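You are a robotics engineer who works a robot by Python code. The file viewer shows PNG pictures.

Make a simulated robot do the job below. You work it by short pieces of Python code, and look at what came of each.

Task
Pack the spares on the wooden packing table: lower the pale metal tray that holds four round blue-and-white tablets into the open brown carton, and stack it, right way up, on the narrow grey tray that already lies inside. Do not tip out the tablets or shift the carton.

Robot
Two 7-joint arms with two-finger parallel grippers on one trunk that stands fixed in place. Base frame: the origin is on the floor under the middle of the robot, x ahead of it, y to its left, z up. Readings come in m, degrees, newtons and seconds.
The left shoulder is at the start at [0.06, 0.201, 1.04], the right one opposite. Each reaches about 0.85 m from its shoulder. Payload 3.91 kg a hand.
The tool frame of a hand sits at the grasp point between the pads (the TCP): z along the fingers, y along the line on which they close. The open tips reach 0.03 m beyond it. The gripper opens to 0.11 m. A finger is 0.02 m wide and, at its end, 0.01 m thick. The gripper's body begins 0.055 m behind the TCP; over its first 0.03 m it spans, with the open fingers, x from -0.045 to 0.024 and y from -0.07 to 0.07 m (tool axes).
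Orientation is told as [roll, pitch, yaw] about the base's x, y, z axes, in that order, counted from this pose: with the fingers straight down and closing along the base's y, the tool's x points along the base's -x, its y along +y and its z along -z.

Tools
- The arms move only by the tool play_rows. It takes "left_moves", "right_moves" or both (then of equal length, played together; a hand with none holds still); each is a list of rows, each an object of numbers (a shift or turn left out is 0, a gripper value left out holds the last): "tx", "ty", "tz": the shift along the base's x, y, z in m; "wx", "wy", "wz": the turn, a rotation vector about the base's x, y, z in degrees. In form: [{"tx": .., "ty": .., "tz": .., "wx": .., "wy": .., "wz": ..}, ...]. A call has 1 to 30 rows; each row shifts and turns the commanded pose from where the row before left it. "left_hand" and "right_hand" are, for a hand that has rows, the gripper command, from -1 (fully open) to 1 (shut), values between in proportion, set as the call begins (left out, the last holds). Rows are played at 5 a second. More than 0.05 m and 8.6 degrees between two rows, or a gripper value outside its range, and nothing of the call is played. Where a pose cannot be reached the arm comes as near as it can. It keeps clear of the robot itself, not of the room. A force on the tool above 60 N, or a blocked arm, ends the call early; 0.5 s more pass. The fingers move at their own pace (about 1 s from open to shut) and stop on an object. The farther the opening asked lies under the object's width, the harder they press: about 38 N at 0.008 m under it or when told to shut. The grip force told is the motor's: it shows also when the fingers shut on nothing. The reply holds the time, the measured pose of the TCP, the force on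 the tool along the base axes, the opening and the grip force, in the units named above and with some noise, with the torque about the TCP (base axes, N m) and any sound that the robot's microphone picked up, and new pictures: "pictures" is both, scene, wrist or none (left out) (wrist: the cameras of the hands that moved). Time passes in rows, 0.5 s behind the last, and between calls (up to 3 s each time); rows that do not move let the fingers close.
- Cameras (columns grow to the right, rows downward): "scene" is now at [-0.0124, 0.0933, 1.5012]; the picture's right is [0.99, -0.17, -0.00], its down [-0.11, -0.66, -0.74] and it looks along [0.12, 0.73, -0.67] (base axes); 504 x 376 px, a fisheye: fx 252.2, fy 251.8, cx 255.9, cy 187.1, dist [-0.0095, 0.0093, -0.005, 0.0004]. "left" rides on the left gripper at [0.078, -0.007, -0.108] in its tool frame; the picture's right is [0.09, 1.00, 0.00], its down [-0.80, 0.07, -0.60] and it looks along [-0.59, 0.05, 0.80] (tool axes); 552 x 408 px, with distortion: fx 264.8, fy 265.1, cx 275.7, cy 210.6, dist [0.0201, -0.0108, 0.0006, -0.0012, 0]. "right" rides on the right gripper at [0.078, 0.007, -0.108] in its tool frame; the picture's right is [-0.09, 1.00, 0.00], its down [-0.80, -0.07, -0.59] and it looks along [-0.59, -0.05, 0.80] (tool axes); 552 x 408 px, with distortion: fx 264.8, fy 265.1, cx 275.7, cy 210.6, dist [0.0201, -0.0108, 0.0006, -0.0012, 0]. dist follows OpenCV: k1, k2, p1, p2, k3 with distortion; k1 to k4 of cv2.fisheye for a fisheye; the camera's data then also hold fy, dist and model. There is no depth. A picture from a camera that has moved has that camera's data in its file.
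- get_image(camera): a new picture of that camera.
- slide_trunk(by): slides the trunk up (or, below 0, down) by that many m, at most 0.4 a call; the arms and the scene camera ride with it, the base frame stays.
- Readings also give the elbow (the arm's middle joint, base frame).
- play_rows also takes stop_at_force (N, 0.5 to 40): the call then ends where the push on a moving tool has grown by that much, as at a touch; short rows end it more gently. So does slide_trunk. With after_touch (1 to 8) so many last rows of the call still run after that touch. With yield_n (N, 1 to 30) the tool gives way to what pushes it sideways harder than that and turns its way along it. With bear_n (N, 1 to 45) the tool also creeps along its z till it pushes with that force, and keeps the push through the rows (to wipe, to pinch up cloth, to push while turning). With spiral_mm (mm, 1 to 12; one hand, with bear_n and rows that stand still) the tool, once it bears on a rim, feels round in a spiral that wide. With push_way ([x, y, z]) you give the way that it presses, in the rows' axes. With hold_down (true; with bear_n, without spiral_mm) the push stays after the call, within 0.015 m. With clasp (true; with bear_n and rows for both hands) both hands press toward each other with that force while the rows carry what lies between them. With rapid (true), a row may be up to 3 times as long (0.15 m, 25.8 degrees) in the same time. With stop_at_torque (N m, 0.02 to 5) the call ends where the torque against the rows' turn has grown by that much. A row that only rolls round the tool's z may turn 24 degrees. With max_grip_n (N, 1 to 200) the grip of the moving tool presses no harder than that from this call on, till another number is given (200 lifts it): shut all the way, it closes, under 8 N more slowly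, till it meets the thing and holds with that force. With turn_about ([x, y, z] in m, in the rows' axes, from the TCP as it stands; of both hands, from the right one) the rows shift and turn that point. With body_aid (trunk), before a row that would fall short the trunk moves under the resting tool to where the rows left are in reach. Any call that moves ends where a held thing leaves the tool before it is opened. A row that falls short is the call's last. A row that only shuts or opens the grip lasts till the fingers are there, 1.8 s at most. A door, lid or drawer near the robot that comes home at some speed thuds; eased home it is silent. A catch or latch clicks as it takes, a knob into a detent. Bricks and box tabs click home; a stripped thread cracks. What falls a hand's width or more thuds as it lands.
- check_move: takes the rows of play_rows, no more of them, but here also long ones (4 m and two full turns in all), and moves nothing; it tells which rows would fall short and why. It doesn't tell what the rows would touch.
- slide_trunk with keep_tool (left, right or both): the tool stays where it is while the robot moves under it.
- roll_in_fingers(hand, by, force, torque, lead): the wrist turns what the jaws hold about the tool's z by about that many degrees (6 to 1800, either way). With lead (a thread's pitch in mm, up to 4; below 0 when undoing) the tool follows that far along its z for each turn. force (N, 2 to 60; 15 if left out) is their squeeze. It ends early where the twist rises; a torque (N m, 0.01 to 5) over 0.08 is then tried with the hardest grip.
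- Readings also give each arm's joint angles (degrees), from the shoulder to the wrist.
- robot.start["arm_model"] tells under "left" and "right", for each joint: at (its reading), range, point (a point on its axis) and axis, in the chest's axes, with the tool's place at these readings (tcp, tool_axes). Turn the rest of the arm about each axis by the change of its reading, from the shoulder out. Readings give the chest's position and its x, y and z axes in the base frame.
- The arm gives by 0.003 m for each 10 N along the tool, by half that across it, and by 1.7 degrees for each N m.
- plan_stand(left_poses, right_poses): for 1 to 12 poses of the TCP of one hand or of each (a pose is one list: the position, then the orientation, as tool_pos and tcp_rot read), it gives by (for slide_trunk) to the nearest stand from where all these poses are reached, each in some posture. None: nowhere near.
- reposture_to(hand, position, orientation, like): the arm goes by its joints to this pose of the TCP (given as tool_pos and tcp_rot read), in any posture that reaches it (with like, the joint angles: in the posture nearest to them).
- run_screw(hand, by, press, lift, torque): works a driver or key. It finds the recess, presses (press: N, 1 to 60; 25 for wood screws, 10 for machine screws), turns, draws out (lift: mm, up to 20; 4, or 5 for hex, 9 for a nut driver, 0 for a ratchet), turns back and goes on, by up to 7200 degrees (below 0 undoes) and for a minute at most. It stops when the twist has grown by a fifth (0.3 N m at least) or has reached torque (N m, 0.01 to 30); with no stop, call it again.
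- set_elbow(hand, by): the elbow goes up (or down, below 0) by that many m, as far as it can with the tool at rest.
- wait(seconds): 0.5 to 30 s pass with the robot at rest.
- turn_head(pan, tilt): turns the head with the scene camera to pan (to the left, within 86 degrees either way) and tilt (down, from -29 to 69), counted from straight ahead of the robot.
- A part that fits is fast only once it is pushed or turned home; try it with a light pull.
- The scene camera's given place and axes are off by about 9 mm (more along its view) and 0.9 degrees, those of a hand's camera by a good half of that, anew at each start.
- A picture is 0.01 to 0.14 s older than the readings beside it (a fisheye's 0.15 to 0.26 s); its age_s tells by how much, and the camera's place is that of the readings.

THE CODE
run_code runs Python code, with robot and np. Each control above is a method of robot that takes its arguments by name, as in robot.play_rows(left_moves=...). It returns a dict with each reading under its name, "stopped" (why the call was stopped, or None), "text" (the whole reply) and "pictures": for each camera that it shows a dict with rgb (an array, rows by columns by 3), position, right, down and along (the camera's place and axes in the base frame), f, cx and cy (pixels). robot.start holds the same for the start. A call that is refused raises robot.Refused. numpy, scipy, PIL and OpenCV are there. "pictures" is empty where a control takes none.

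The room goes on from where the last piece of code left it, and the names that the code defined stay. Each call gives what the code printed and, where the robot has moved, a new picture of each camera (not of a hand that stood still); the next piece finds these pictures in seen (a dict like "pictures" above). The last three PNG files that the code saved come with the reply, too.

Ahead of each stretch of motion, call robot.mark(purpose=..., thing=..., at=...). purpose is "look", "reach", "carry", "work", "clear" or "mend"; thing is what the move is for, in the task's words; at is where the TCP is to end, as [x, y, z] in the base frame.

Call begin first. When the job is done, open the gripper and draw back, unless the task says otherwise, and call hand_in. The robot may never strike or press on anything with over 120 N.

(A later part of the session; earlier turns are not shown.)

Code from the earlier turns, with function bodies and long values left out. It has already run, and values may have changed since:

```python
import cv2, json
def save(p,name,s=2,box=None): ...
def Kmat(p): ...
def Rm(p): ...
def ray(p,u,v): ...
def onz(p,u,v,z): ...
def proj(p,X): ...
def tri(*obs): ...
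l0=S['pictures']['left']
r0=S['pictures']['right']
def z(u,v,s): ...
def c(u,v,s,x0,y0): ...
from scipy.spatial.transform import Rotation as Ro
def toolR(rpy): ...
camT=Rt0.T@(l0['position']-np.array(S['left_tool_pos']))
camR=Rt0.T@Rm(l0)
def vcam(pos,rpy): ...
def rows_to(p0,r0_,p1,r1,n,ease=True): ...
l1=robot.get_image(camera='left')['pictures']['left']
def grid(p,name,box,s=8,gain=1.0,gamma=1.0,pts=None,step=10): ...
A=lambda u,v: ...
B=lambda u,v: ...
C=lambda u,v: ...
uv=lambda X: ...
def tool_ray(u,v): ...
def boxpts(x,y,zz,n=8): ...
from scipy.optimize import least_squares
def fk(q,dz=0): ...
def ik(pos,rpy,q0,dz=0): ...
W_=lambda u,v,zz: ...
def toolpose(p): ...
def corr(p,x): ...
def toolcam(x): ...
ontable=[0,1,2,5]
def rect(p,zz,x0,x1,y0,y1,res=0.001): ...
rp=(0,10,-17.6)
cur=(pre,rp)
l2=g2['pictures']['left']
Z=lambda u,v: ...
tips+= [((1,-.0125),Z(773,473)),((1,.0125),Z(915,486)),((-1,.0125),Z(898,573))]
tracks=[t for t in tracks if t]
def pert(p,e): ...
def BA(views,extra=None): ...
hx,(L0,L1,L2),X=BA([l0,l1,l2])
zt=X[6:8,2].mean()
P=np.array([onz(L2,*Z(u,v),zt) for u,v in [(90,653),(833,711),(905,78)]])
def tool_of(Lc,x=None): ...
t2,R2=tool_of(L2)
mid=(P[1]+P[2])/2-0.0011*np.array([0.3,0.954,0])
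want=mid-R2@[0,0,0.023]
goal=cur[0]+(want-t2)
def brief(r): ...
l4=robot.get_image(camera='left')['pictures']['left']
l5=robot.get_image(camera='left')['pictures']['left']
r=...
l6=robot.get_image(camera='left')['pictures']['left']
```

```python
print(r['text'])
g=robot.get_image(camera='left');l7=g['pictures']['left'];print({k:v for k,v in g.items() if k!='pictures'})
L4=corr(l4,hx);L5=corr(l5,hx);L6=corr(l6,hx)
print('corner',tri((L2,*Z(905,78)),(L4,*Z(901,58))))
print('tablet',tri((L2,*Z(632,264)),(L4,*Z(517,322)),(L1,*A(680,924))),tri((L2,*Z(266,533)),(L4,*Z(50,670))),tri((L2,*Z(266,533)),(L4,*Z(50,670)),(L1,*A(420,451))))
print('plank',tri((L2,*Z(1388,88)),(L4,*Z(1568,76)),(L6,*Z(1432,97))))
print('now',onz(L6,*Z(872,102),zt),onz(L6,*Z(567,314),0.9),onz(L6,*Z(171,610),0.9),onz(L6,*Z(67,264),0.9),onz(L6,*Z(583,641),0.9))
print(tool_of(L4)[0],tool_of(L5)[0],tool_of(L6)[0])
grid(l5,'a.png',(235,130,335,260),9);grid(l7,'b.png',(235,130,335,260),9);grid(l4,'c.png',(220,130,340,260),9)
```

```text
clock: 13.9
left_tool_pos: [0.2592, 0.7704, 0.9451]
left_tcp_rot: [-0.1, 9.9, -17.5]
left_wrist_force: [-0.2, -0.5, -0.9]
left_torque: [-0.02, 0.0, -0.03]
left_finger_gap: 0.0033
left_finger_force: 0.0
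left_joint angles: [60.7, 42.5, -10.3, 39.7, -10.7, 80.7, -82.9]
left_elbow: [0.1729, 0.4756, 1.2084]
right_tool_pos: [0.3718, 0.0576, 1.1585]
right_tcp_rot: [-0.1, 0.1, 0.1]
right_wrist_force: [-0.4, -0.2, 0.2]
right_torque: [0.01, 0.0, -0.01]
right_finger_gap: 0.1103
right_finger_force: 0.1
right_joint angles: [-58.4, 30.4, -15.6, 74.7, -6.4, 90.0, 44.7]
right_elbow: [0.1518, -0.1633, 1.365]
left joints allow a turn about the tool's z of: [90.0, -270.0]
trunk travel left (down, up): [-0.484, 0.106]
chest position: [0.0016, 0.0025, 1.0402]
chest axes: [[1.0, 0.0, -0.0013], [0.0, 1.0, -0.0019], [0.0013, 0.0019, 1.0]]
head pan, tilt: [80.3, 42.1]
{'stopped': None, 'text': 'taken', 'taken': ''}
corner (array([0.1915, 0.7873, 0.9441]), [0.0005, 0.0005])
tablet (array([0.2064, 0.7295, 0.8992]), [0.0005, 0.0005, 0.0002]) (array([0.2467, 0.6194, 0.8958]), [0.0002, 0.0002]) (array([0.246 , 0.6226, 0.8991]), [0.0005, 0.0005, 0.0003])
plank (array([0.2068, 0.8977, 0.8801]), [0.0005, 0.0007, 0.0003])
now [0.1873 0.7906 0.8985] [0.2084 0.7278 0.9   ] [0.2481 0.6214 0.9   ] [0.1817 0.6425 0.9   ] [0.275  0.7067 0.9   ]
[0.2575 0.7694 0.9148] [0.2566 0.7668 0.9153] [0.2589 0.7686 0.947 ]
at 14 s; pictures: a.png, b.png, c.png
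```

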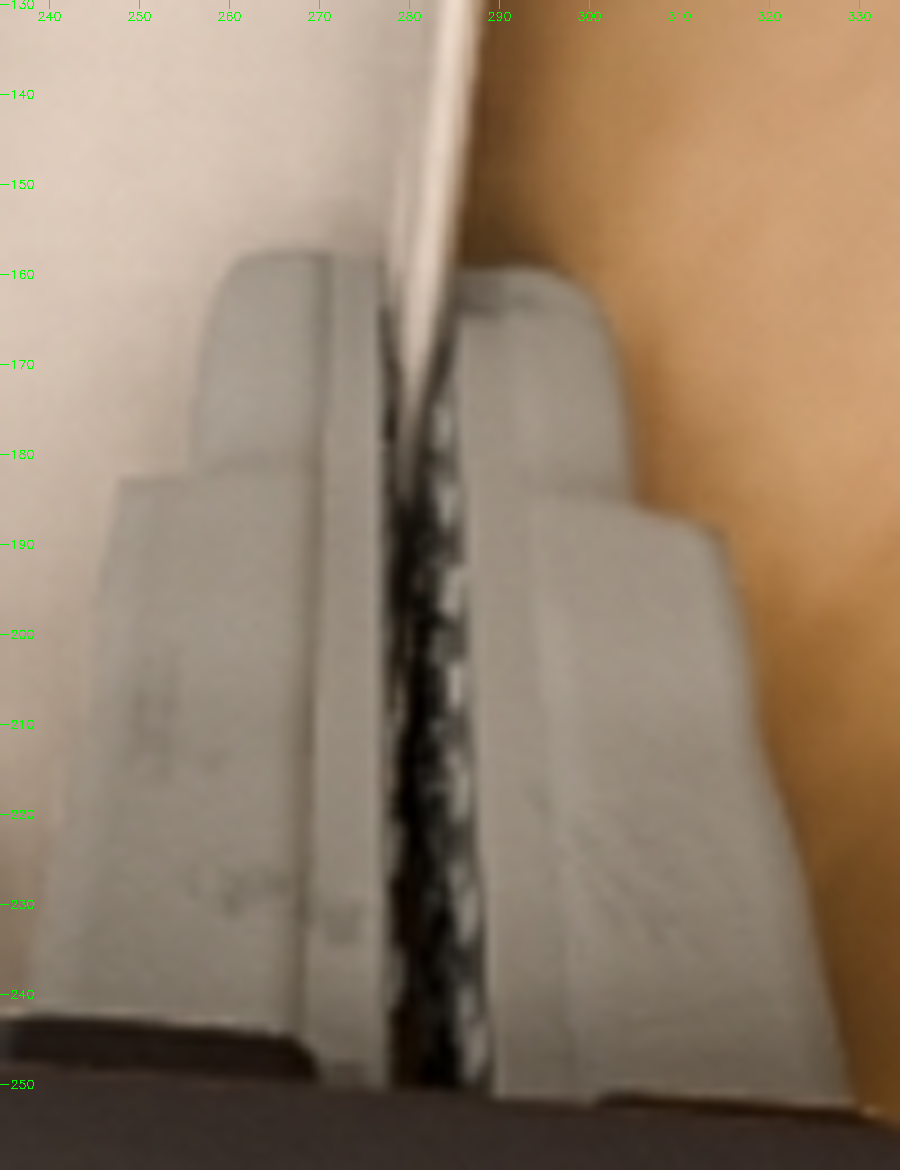

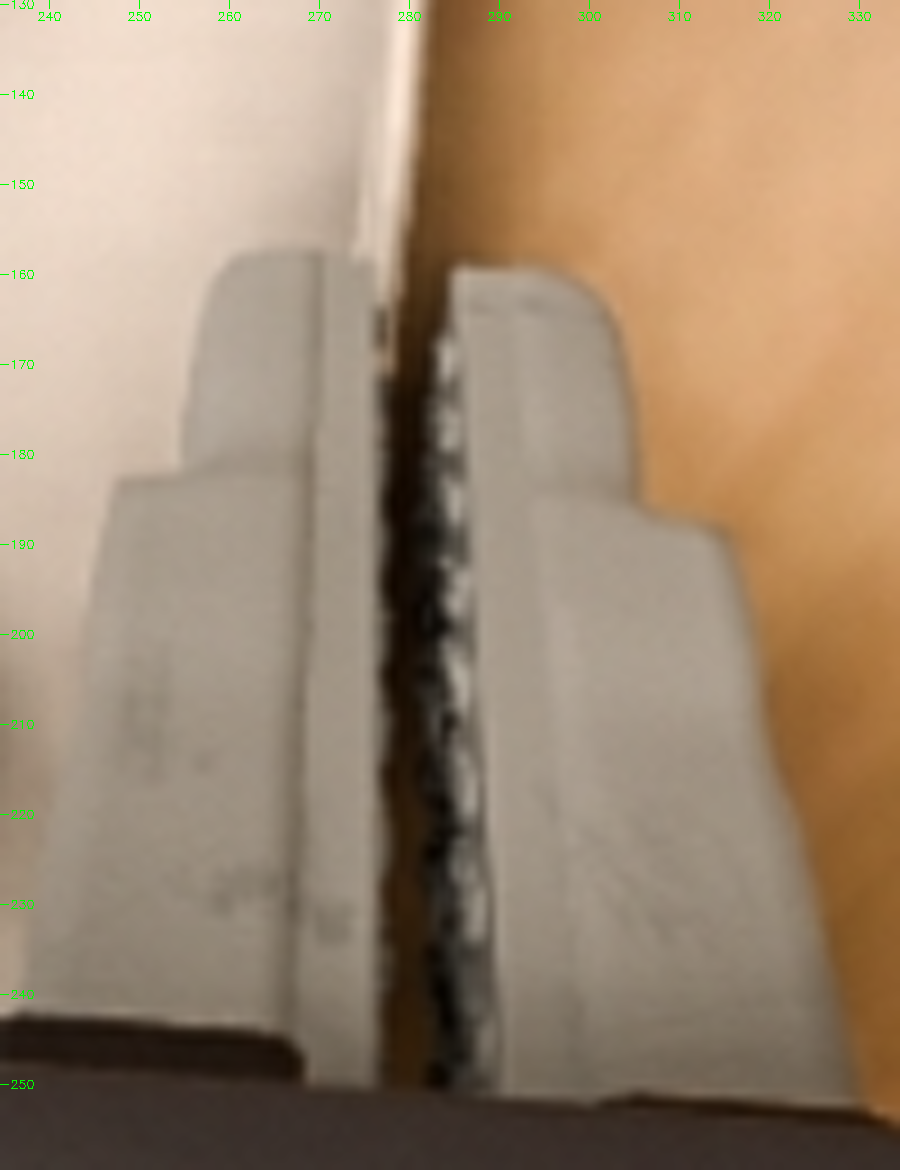

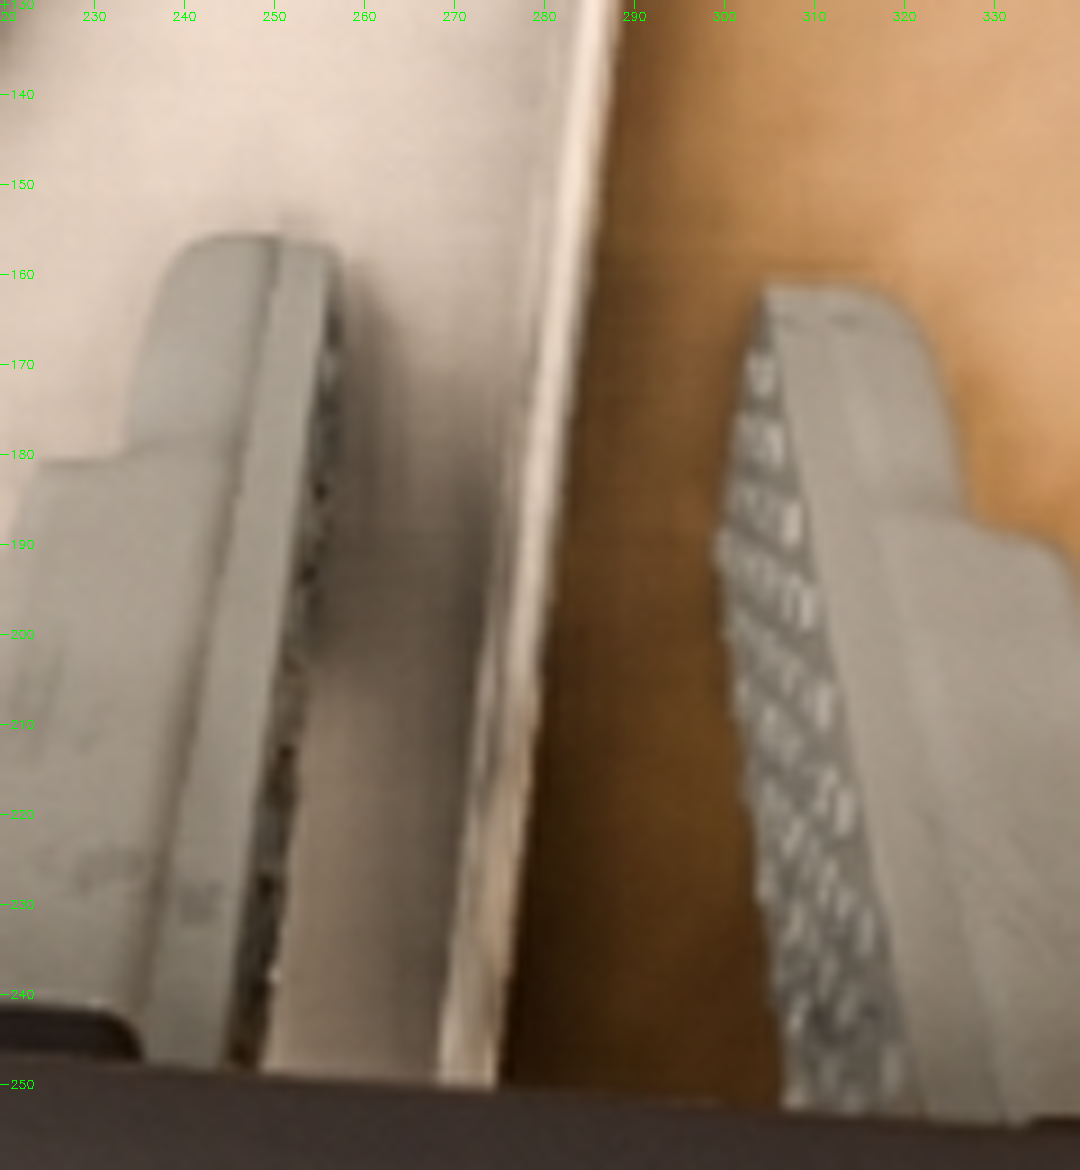

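```python
print('pad corner',onz(L2,*Z(1449,415),0.8929),onz(L6,*Z(1494,462),0.8929))
robot.mark(purpose="mend",thing="pale metal tray with four tablets",at=[0.2595,0.769,0.9145])
rows=[{'tz':-0.001},{'tz':-0.002},{'tz':-0.003},{'tz':-0.005},{'tz':-0.007},{'tz':-0.006},{'tz':-0.004},{'tz':-0.0022}]
r=robot.play_rows(left_moves=rows,left_hand=0.6);brief(r)
l8=robot.get_image(camera='left')['pictures']['left']
if r['stopped'] is None and abs(r['left_wrist_force'][2])<4:
    r=robot.play_rows(left_moves=[{}]*7,left_hand=1);brief(r)
l9=robot.get_image(camera='left')['pictures']['left'];save(l8,'a.png',2);save(l9,'b.png',3)
```

```text
pad corner [0.2794 0.9112 0.8929] [0.2791 0.9109 0.8929]
{'stopped': None, 'clock': 15.9, 'left_tool_pos': [0.259, 0.7674, 0.9154], 'left_tcp_rot': [-0.2, 10.0, -17.5], 'left_wrist_force': [-0.7, 0.1, 0.3], 'left_torque': [-0.01, -0.03, 0.02], 'left_finger_gap': 0.0217, 'left_finger_force': 0.1, 'left_joint angles': [60.9, 44.3, -10.3, 42.1, -10.7, 76.7, -82.2]}
{'stopped': None, 'clock': 17.9, 'left_tool_pos': [0.2596, 0.7677, 0.915], 'left_tcp_rot': [-0.2, 10.0, -17.5], 'left_wrist_force': [-0.2, -0.9, 0.9], 'left_mean force': [-0.8, -0.38, 0.36], 'left_torque': [0.05, 0.0, -0.02], 'left_finger_gap': 0.0028, 'left_finger_force': 37.9, 'left_joint angles': [60.9, 44.2, -10.3, 42.3, -10.7, 76.7, -82.2]}
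at 18 s; pictures: scene, left, a.png, b.png
```

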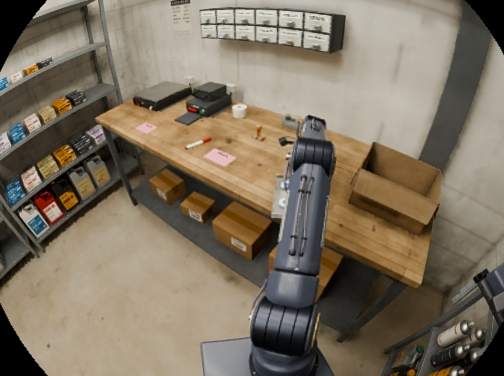

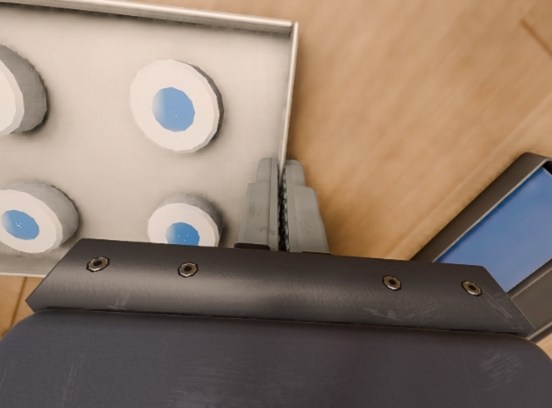

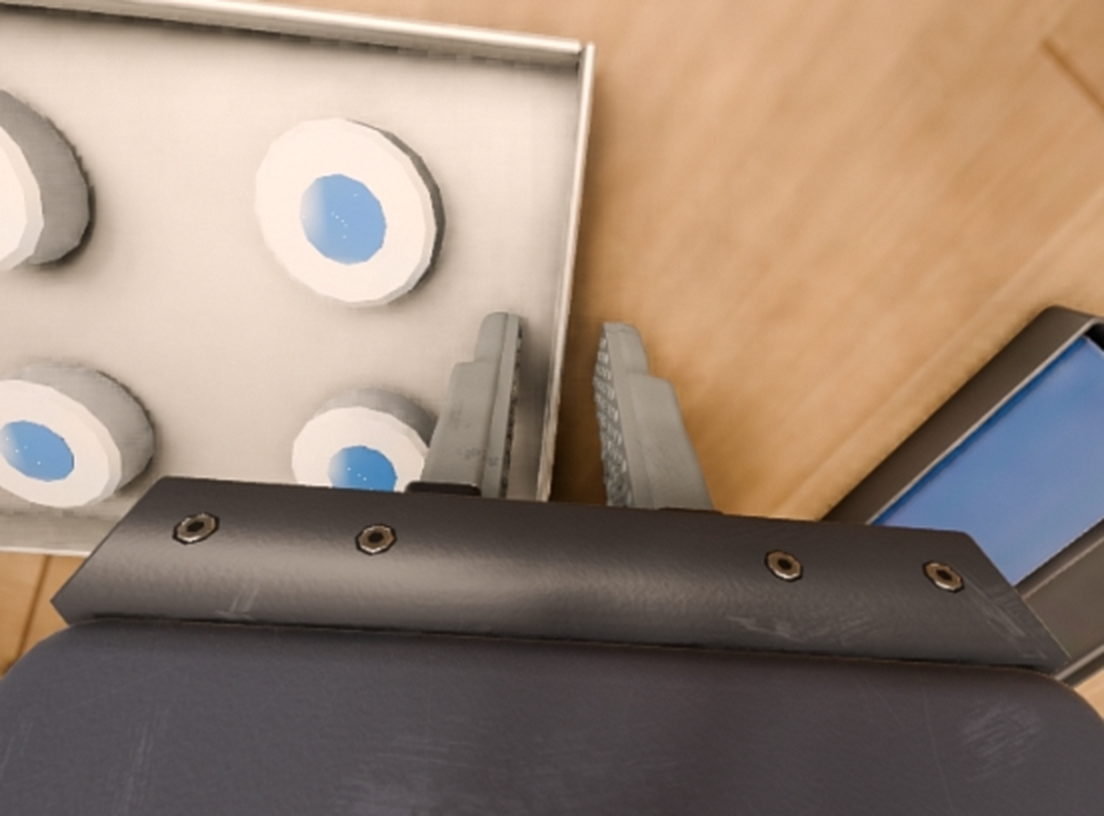

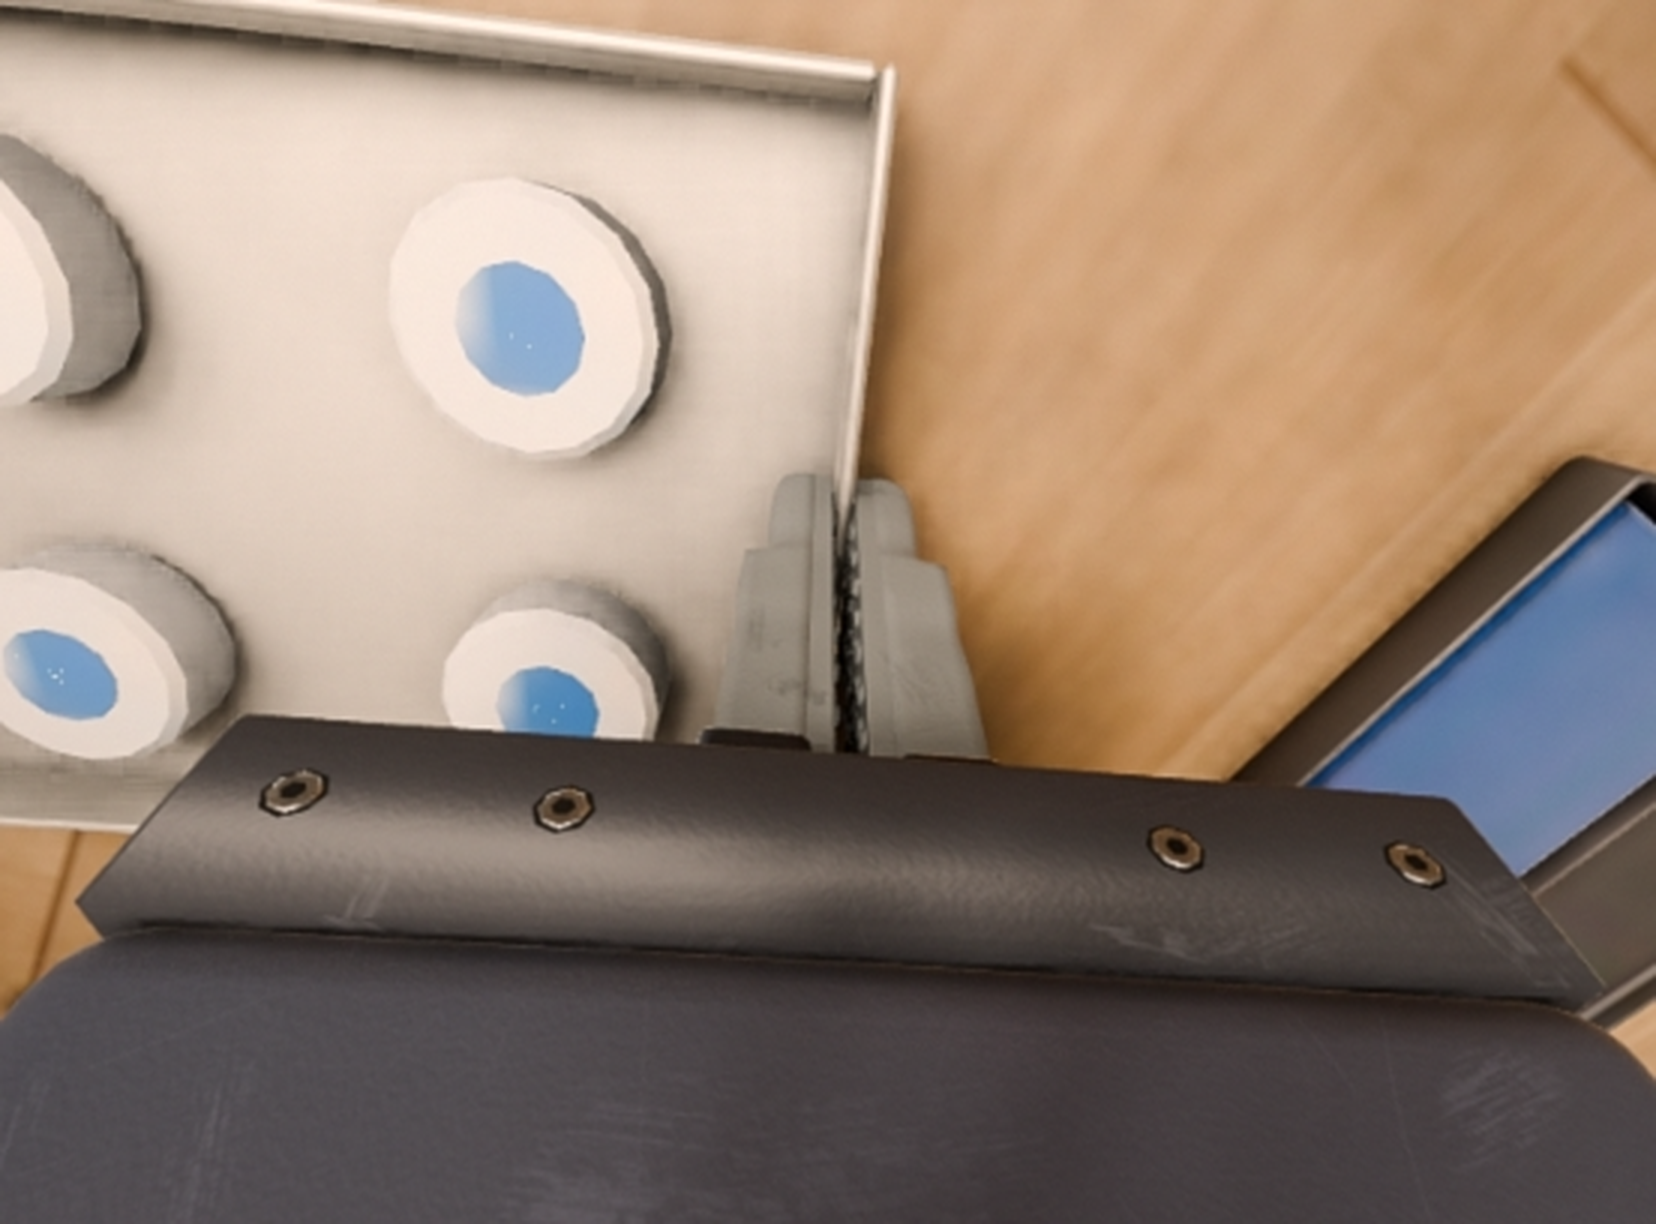

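```python
robot.mark(purpose="carry",thing="pale metal tray with four tablets",at=[0.2595,0.768,0.925])
r=robot.play_rows(left_moves=[{'tz':0.002},{'tz':0.003},{'tz':0.003},{'tz':0.002},{},{},{}],left_hand=1);brief(r)
l10=robot.get_image(camera='left')['pictures']['left'];save(l10,'b.png',3)
```

```text
{'stopped': None, 'clock': 19.4, 'left_tool_pos': [0.2585, 0.7692, 0.9241], 'left_tcp_rot': [0.4, 10.0, -17.5], 'left_wrist_force': [-0.4, -0.5, -5.0], 'left_mean force': [0.38, -0.1, -3.96], 'left_torque': [0.39, -0.13, 0.0], 'left_finger_gap': 0.0028, 'left_finger_force': 38.0, 'left_joint angles': [60.7, 43.2, -10.4, 42.5, -10.8, 76.8, -82.2]}
at 19 s; pictures: scene, left, b.png
```

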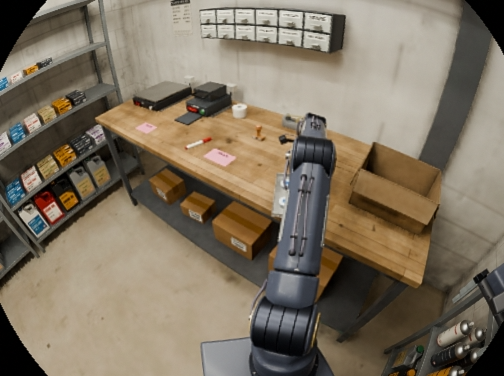

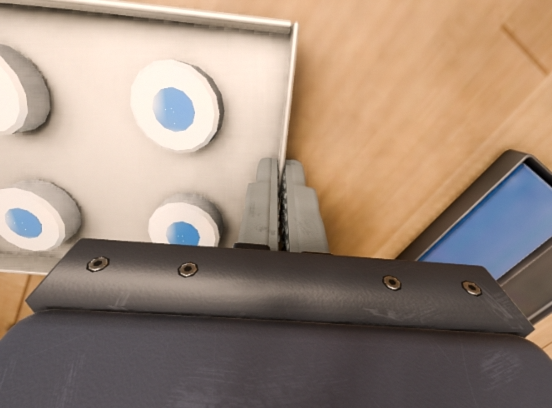

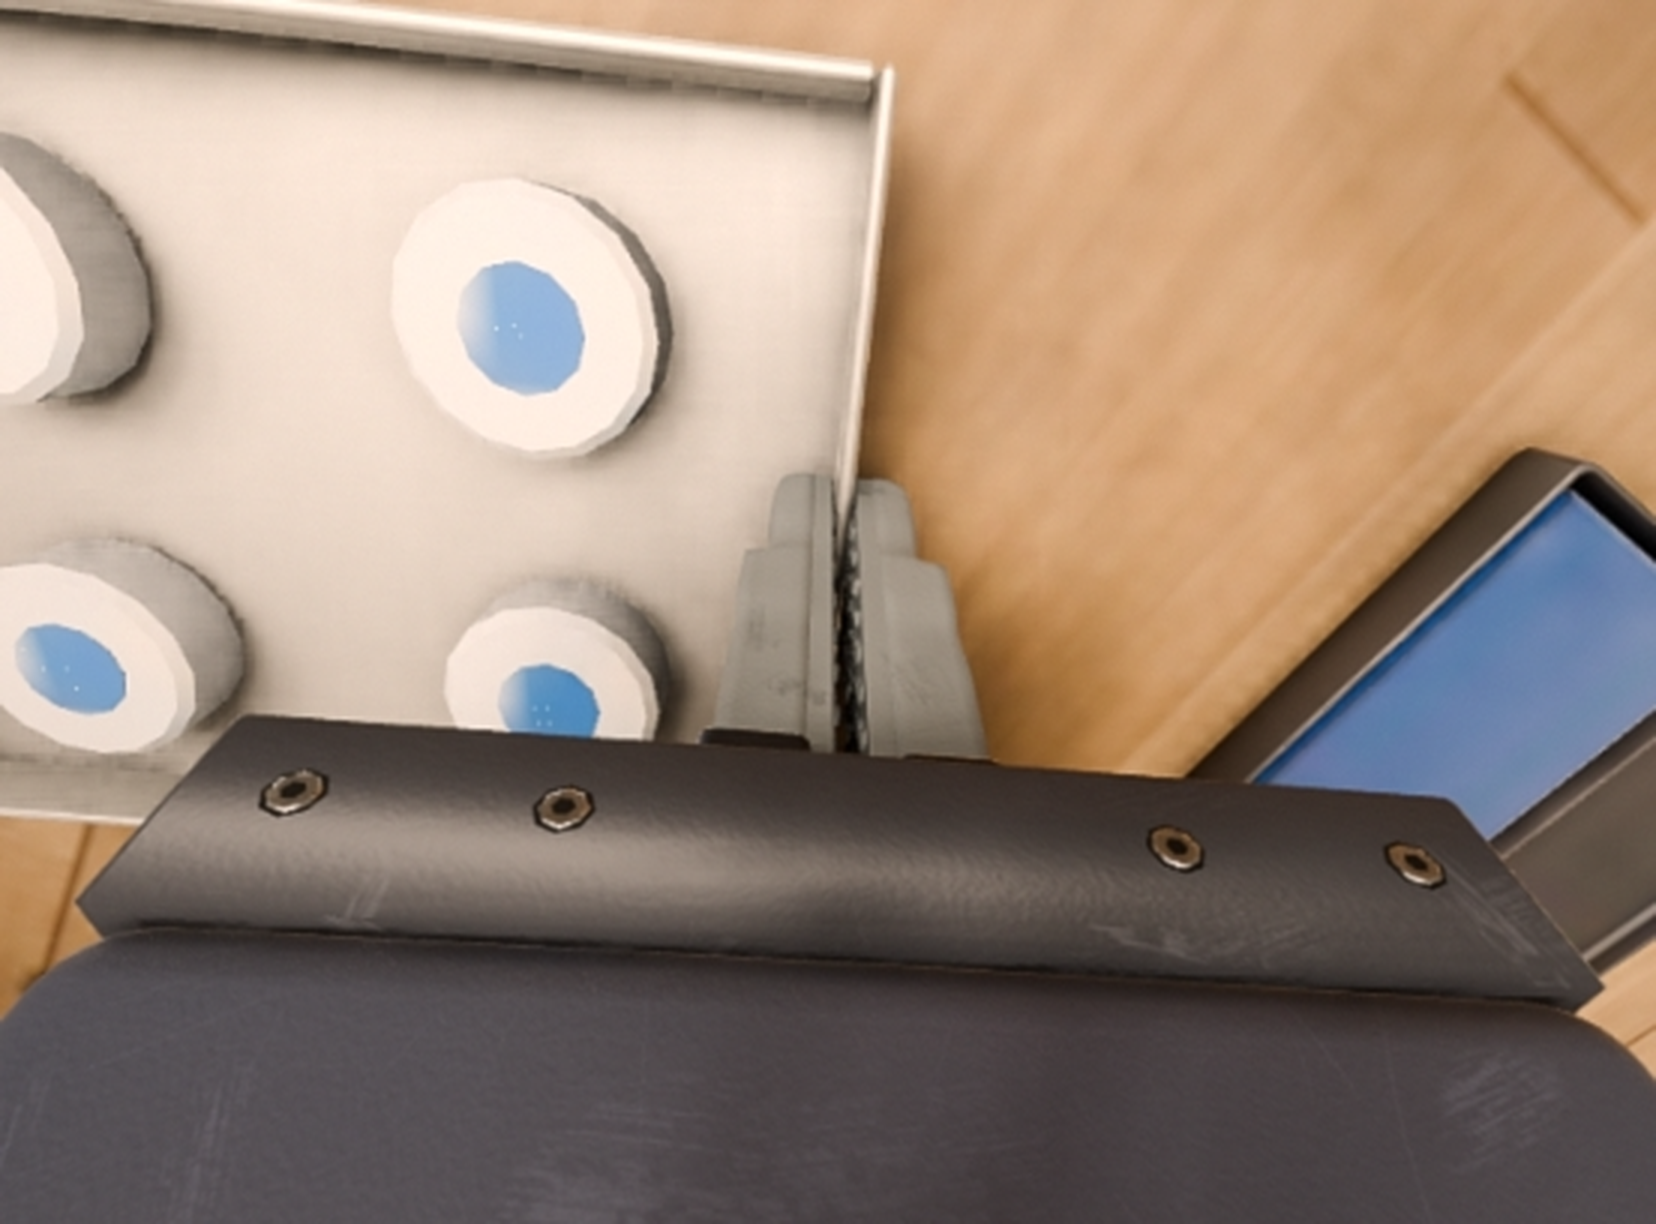

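```python
def blues(p):
    a=p['rgb'].astype(int);m=((a[...,2]-a[...,0])>15).astype(np.uint8);m[:,262:]=0;m[245:]=0
    n,lab,st,ce=cv2.connectedComponentsWithStats(m);return [(ce[i].round(2).tolist(),int(st[i,4])) for i in range(1,n) if st[i,4]>150]
print(blues(l9));print(blues(l10));print(blues(seen['left']))
r=robot.wait(seconds=1.5);brief(r)
l11=robot.get_image(camera='left')['pictures']['left'];print(blues(l11))
zr=1.036
NL=onz(L1,*B(1205,625),zr); print('NL',NL,onz(L0,*C(996,198),zr))
n2=onz(L1,*B(0,55),zr)
U=(n2-NL);U/=np.linalg.norm(U);print(np.degrees(np.arctan2(U[1],U[0])));V=np.array([-U[1],U[0],0]);NL[2]=0
print('near',uv(onz(L0,*C(120,638),zr)),'FL',uv(onz(L0,*C(1236,848),zr)),'far',uv(onz(L1,*B(0,975),zr)))
print('floor FR',uv(onz(L1,*B(88,530),0.884)),'floor far',uv(onz(L1,*B(615,742),0.884)),'floor right',uv(onz(L1,*B(90,110),0.884)))
print('grey FL corner',tri((L1,*B(1025,812)),(L0,*C(692,374))))
for zz in (0.896,0.902):
    print(zz,'grey FR',uv(onz(L1,*B(153,448),zz)),'FL',uv(onz(L1,*B(1025,812),zz)),'R near',uv(onz(L1,*B(157,140),zz)),'l0 far',uv(onz(L0,*C(300,560),zz)))
for u,v in [(378,335),(662,465),(928,580)]: print('fuse',uv(onz(L1,*B(u,v),0.891)))
```

```text
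[([174.59, 109.47], 1308), ([20.93, 224.81], 765), ([183.08, 234.32], 601)]
[([174.86, 109.3], 1290), ([24.3, 222.88], 744), ([183.3, 233.91], 620)]
[([174.79, 109.28], 1297), ([24.33, 222.88], 744), ([183.28, 233.9], 621)]
{'stopped': None, 'clock': 20.9, 'left_tool_pos': [0.2585, 0.7692, 0.924], 'left_tcp_rot': [0.4, 10.0, -17.5], 'left_wrist_force': [-0.2, -0.4, -4.5], 'left_mean force': [-0.02, 0.09, -4.19], 'left_torque': [0.4, -0.12, 0.0], 'left_finger_gap': 0.0028, 'left_finger_force': 37.9, 'left_joint angles': [60.7, 43.2, -10.4, 42.5, -10.8, 76.8, -82.2]}
[([174.84, 109.28], 1290), ([24.55, 222.7], 739), ([183.37, 233.88], 618)]
NL [0.4181 0.6161 1.036 ] [0.4174 0.6152 1.036 ]
-45.23767724138735
near [0.148 0.    1.036] FL [-0.0004  0.1982  1.036 ] far [0.199 0.204 1.036]
floor FR [0.2798 0.2026 0.884 ] floor far [0.1392 0.2025 0.884 ] floor right [0.2808 0.0824 0.884 ]
grey FL corner (array([0.5502, 0.7156, 0.8885]), [0.0007, 0.0007])
0.896 grey FR [0.2576 0.1591 0.896 ] FL [0.0216 0.158  0.896 ] R near [0.2592 0.0757 0.896 ] l0 far [0.1368 0.154  0.896 ]
0.902 grey FR [0.254  0.1547 0.902 ] FL [0.0214 0.1537 0.902 ] R near [0.2556 0.0725 0.902 ] l0 far [0.1358 0.1475 0.902 ]
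fuse [0.2113 0.1021 0.891 ]
fuse [0.1413 0.1023 0.891 ]
fuse [0.0696 0.1004 0.891 ]
at 21 s; pictures: scene
```

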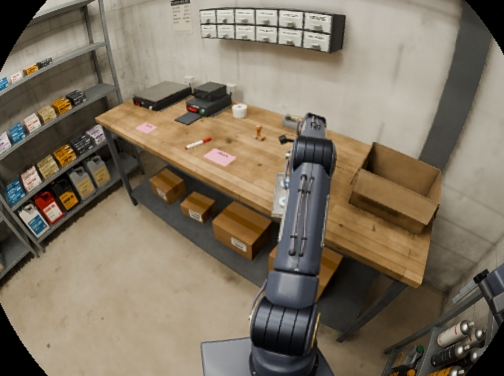

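```python
Xs,e=tri((r0,37,92),(l0,19,174));print('can on shelf',uv(Xs),e,'right hand',uv(np.array(r['right_tool_pos'])),'elbow',uv(np.array(r['right_elbow'])))
Xs2,e2=tri((r0,89,126),(l0,50,220));print(uv(Xs2),e2)
if min(uv(Xs)[0],uv(Xs2)[0])>0.53:
    robot.mark(purpose="carry",thing="pale metal tray with four tablets",at=[0.2585,0.769,1.024])
    r=robot.slide_trunk(by=0.10,stop_at_force=15);print(r['text'])
    l12=robot.get_image(camera='left')['pictures']['left'];print(blues(l12))
```

```text
can on shelf [ 0.2112 -0.3428  1.2516] [0.1362, 0.1362] right hand [ 0.3639 -0.4261  1.1585] elbow [ 0.3621 -0.7424  1.3626]
[ 0.2367 -0.3473  1.2287] [0.1438, 0.1438]
at 21 s; pictures: none, as the robot has not moved
```

```python
Xs,e=tri((r0,217,205),(l0,4,196));Xs2,e2=tri((r0,251,225),(l0,49,221));print(uv(Xs),e,uv(Xs2),e2)
for px in [(0,125),(130,192),(265,262)]: print('shelf edge',uv(onz(r0,*px,Xs[2]-0.18)))
save(r0,'a.png',2)
if min(uv(Xs)[0],uv(Xs2)[0])>0.55 and max(e+e2)<0.02:
    robot.mark(purpose="carry",thing="pale metal tray with four tablets",at=[0.2585,0.769,1.024])
    r=robot.slide_trunk(by=0.10,stop_at_force=15);print(r['text'])
    l12=robot.get_image(camera='left')['pictures']['left'];print(blues(l12))
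```

```text
[ 0.6453 -0.3487  0.8106] [0.0164, 0.0164] [ 0.6373 -0.264   0.8156] [0.0141, 0.0141]
shelf edge [ 0.8936 -0.8383  0.6306]
shelf edge [ 0.8785 -0.5278  0.6306]
shelf edge [ 0.8567 -0.0575  0.6306]
clock: 27.6
left_tool_pos: [0.2589, 0.7697, 1.0256]
left_tcp_rot: [-0.1, 9.9, -17.4]
left_wrist_force: [-0.3, 0.0, -4.7]
left_torque: [0.4, -0.15, -0.02]
left_finger_gap: 0.0028
left_finger_force: 38.0
left_joint angles: [60.7, 43.2, -10.5, 41.7, -10.5, 77.9, -82.5]
left_elbow: [0.1744, 0.476, 1.3006]
right_tool_pos: [0.3737, 0.0575, 1.2577]
right_tcp_rot: [-0.1, 0.1, 0.1]
right_wrist_force: [-0.6, -0.1, -0.9]
right_torque: [0.01, 0.0, -0.03]
right_finger_gap: 0.1103
right_finger_force: 0.0
right_joint angles: [-58.6, 30.4, -15.9, 74.3, -6.3, 90.4, 44.5]
right_elbow: [0.1494, -0.1632, 1.4588]
trunk travel left (down, up): [-0.584, 0.006]
chest position: [0.0017, 0.0039, 1.1391]
chest axes: [[1.0, 0.0, -0.0014], [0.0, 1.0, -0.0022], [0.0014, 0.0022, 1.0]]
head pan, tilt: [80.3, 42.1]
[([175.04, 109.34], 1263), ([24.78, 222.48], 720), ([183.48, 233.89], 613)]
at 28 s; pictures: scene, right, left, a.png
```

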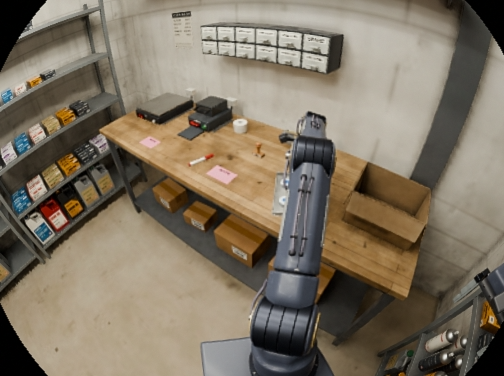

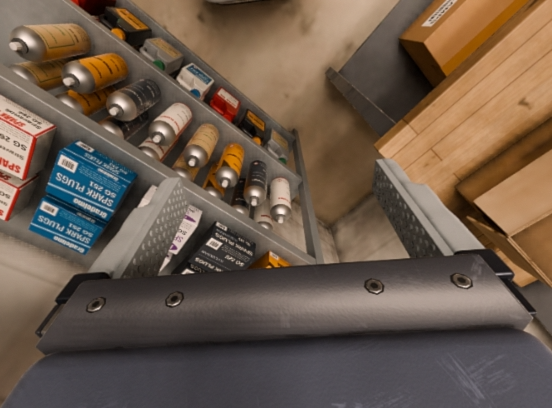

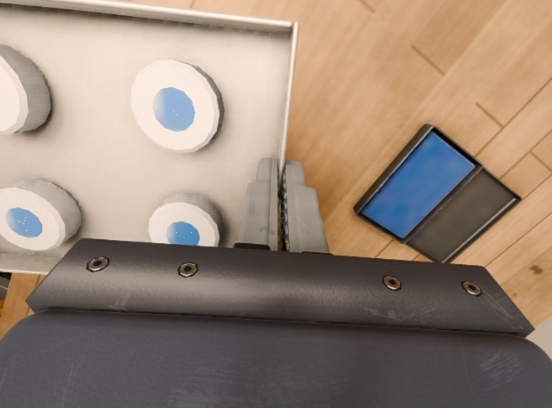

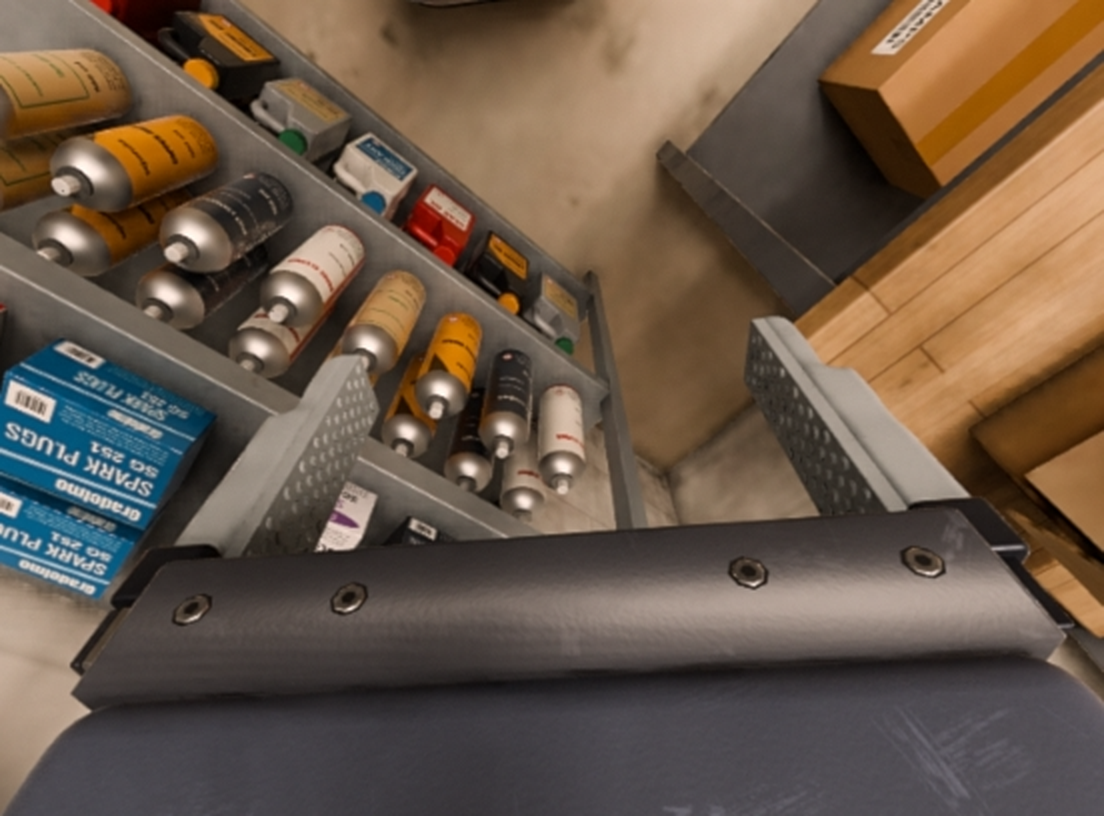

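```python
yawC=np.degrees(np.arctan2(U[1],U[0]))-90
p0=np.array([0.2589,0.7692,1.025]);y0=-17.45
p1=W_(0.217,0.087,1.094)
def sm(t): t=np.clip(t,0,1); return 3*t**2-2*t**3
N=28;t=np.linspace(0,1,N+1)
sxy=sm((t-0.06)/0.94);sy=sm(t)
path=np.c_[p0[0]+(p1[0]-p0[0])*sxy,p0[1]+(p1[1]-p0[1])*sxy,p0[2]+(1.108-p0[2])*sm(t/0.36)+(p1[2]-1.108)*sm((t-0.7)/0.3)]
yaws=y0+(yawC-y0)*sy
for pp,yy in list(zip(path,yaws))[::2]:
    Rz=Ro.from_euler('z',yy,degrees=True).as_matrix()
    cs=np.array([uv(pp+Rz@[a-0.004,b,-0.039]) for a in(-.074,.074) for b in (0.001,-.197)])
    print(round(yy),'max u',cs[:,0].max().round(3),'min u',cs[:,0].min().round(3),'v',cs[:,1].min().round(3),cs[:,1].max().round(3),'bottom',cs[0,2].round(3))
carry=[dict(tx=float(d[0]),ty=float(d[1]),tz=float(d[2]),wz=float(w)) for d,w in zip(np.diff(path,axis=0),np.diff(yaws))]
print(max(abs(k['wz']) for k in carry),p1,yawC)
d1=W_(0.219,0.097,1.05)-p1
print(robot.check_move(left_moves=carry+[dict(tx=float(d1[0]),ty=float(d1[1]),tz=float(d1[2])),{'tz':-0.125}])['text'])
```

```text
-17 max u -0.067 min u -0.29 v -0.216 0.028 bottom 0.986
-19 max u -0.071 min u -0.291 v -0.216 0.026 bottom 0.995
-24 max u -0.075 min u -0.284 v -0.215 0.023 bottom 1.015
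-31 max u -0.074 min u -0.265 v -0.209 0.019 bottom 1.039
-41 max u -0.072 min u -0.235 v -0.194 0.015 bottom 1.06
-52 max u -0.048 min u -0.217 v -0.187 0.026 bottom 1.069
-64 max u -0.005 min u -0.208 v -0.183 0.052 bottom 1.069
-76 max u 0.038 min u -0.191 v -0.168 0.078 bottom 1.069
-89 max u 0.078 min u -0.165 v -0.144 0.102 bottom 1.069
-101 max u 0.116 min u -0.131 v -0.112 0.122 bottom 1.069
-112 max u 0.149 min u -0.092 v -0.076 0.139 bottom 1.069
-121 max u 0.177 min u -0.051 v -0.04 0.151 bottom 1.066
-129 max u 0.199 min u -0.015 v -0.011 0.159 bottom 1.062
-134 max u 0.213 min u 0.011 v 0.01 0.163 bottom 1.057
-135 max u 0.218 min u 0.02 v 0.017 0.165 bottom 1.055
6.299322753343134 [0.6327 0.5233 1.094 ] -135.23767724138736
every row is in reach
at 28 s; pictures: scene
```

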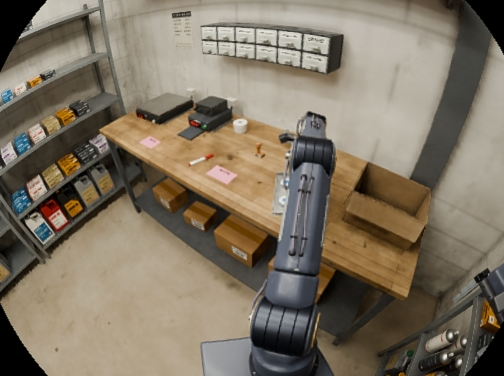

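```python
s_before=robot.get_image(camera='scene')['pictures']['scene'];r_before=robot.get_image(camera='right')['pictures']['right']
robot.mark(purpose="carry",thing="pale metal tray with four tablets",at=p1.tolist())
r=robot.play_rows(left_moves=carry,left_hand=1);print(r['text'])
l13=robot.get_image(camera='left')['pictures']['left'];print(blues(l13));s13=robot.get_image(camera='scene')['pictures']['scene']
save(l13,'a.png',3);grid(s13,'b.png',(320,110,470,270),8,gamma=0.7)
```

```text
clock: 34.5
left_tool_pos: [0.6315, 0.5232, 1.0956]
left_tcp_rot: [0.0, 9.7, -135.4]
left_wrist_force: [0.2, -0.8, -3.7]
left_torque: [-0.26, -0.29, -0.01]
left_finger_gap: 0.0028
left_finger_force: 38.1
left_joint angles: [23.6, 57.7, 8.1, 19.0, -29.3, 86.5, -159.5]
left_elbow: [0.3214, 0.3697, 1.2662]
right_tool_pos: [0.3736, 0.0579, 1.258]
right_tcp_rot: [-0.1, 0.1, 0.1]
right_wrist_force: [0.9, -0.6, -0.5]
right_torque: [-0.01, -0.02, -0.04]
right_finger_gap: 0.1103
right_finger_force: 0.0
right_joint angles: [-58.8, 30.4, -15.8, 74.2, -6.4, 90.5, 44.7]
right_elbow: [0.1511, -0.1655, 1.4598]
left joints allow a turn about the tool's z of: [10.0, -330.0]
trunk travel left (down, up): [-0.584, 0.006]
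chest position: [0.002, 0.0024, 1.1392]
chest axes: [[1.0, 0.0, -0.0023], [0.0, 1.0, -0.0016], [0.0023, 0.0016, 1.0]]
head pan, tilt: [80.3, 42.1]
[([174.62, 109.14], 1345), ([24.69, 222.38], 735), ([183.43, 233.88], 613)]
at 35 s; pictures: scene, left, a.png, b.png
```

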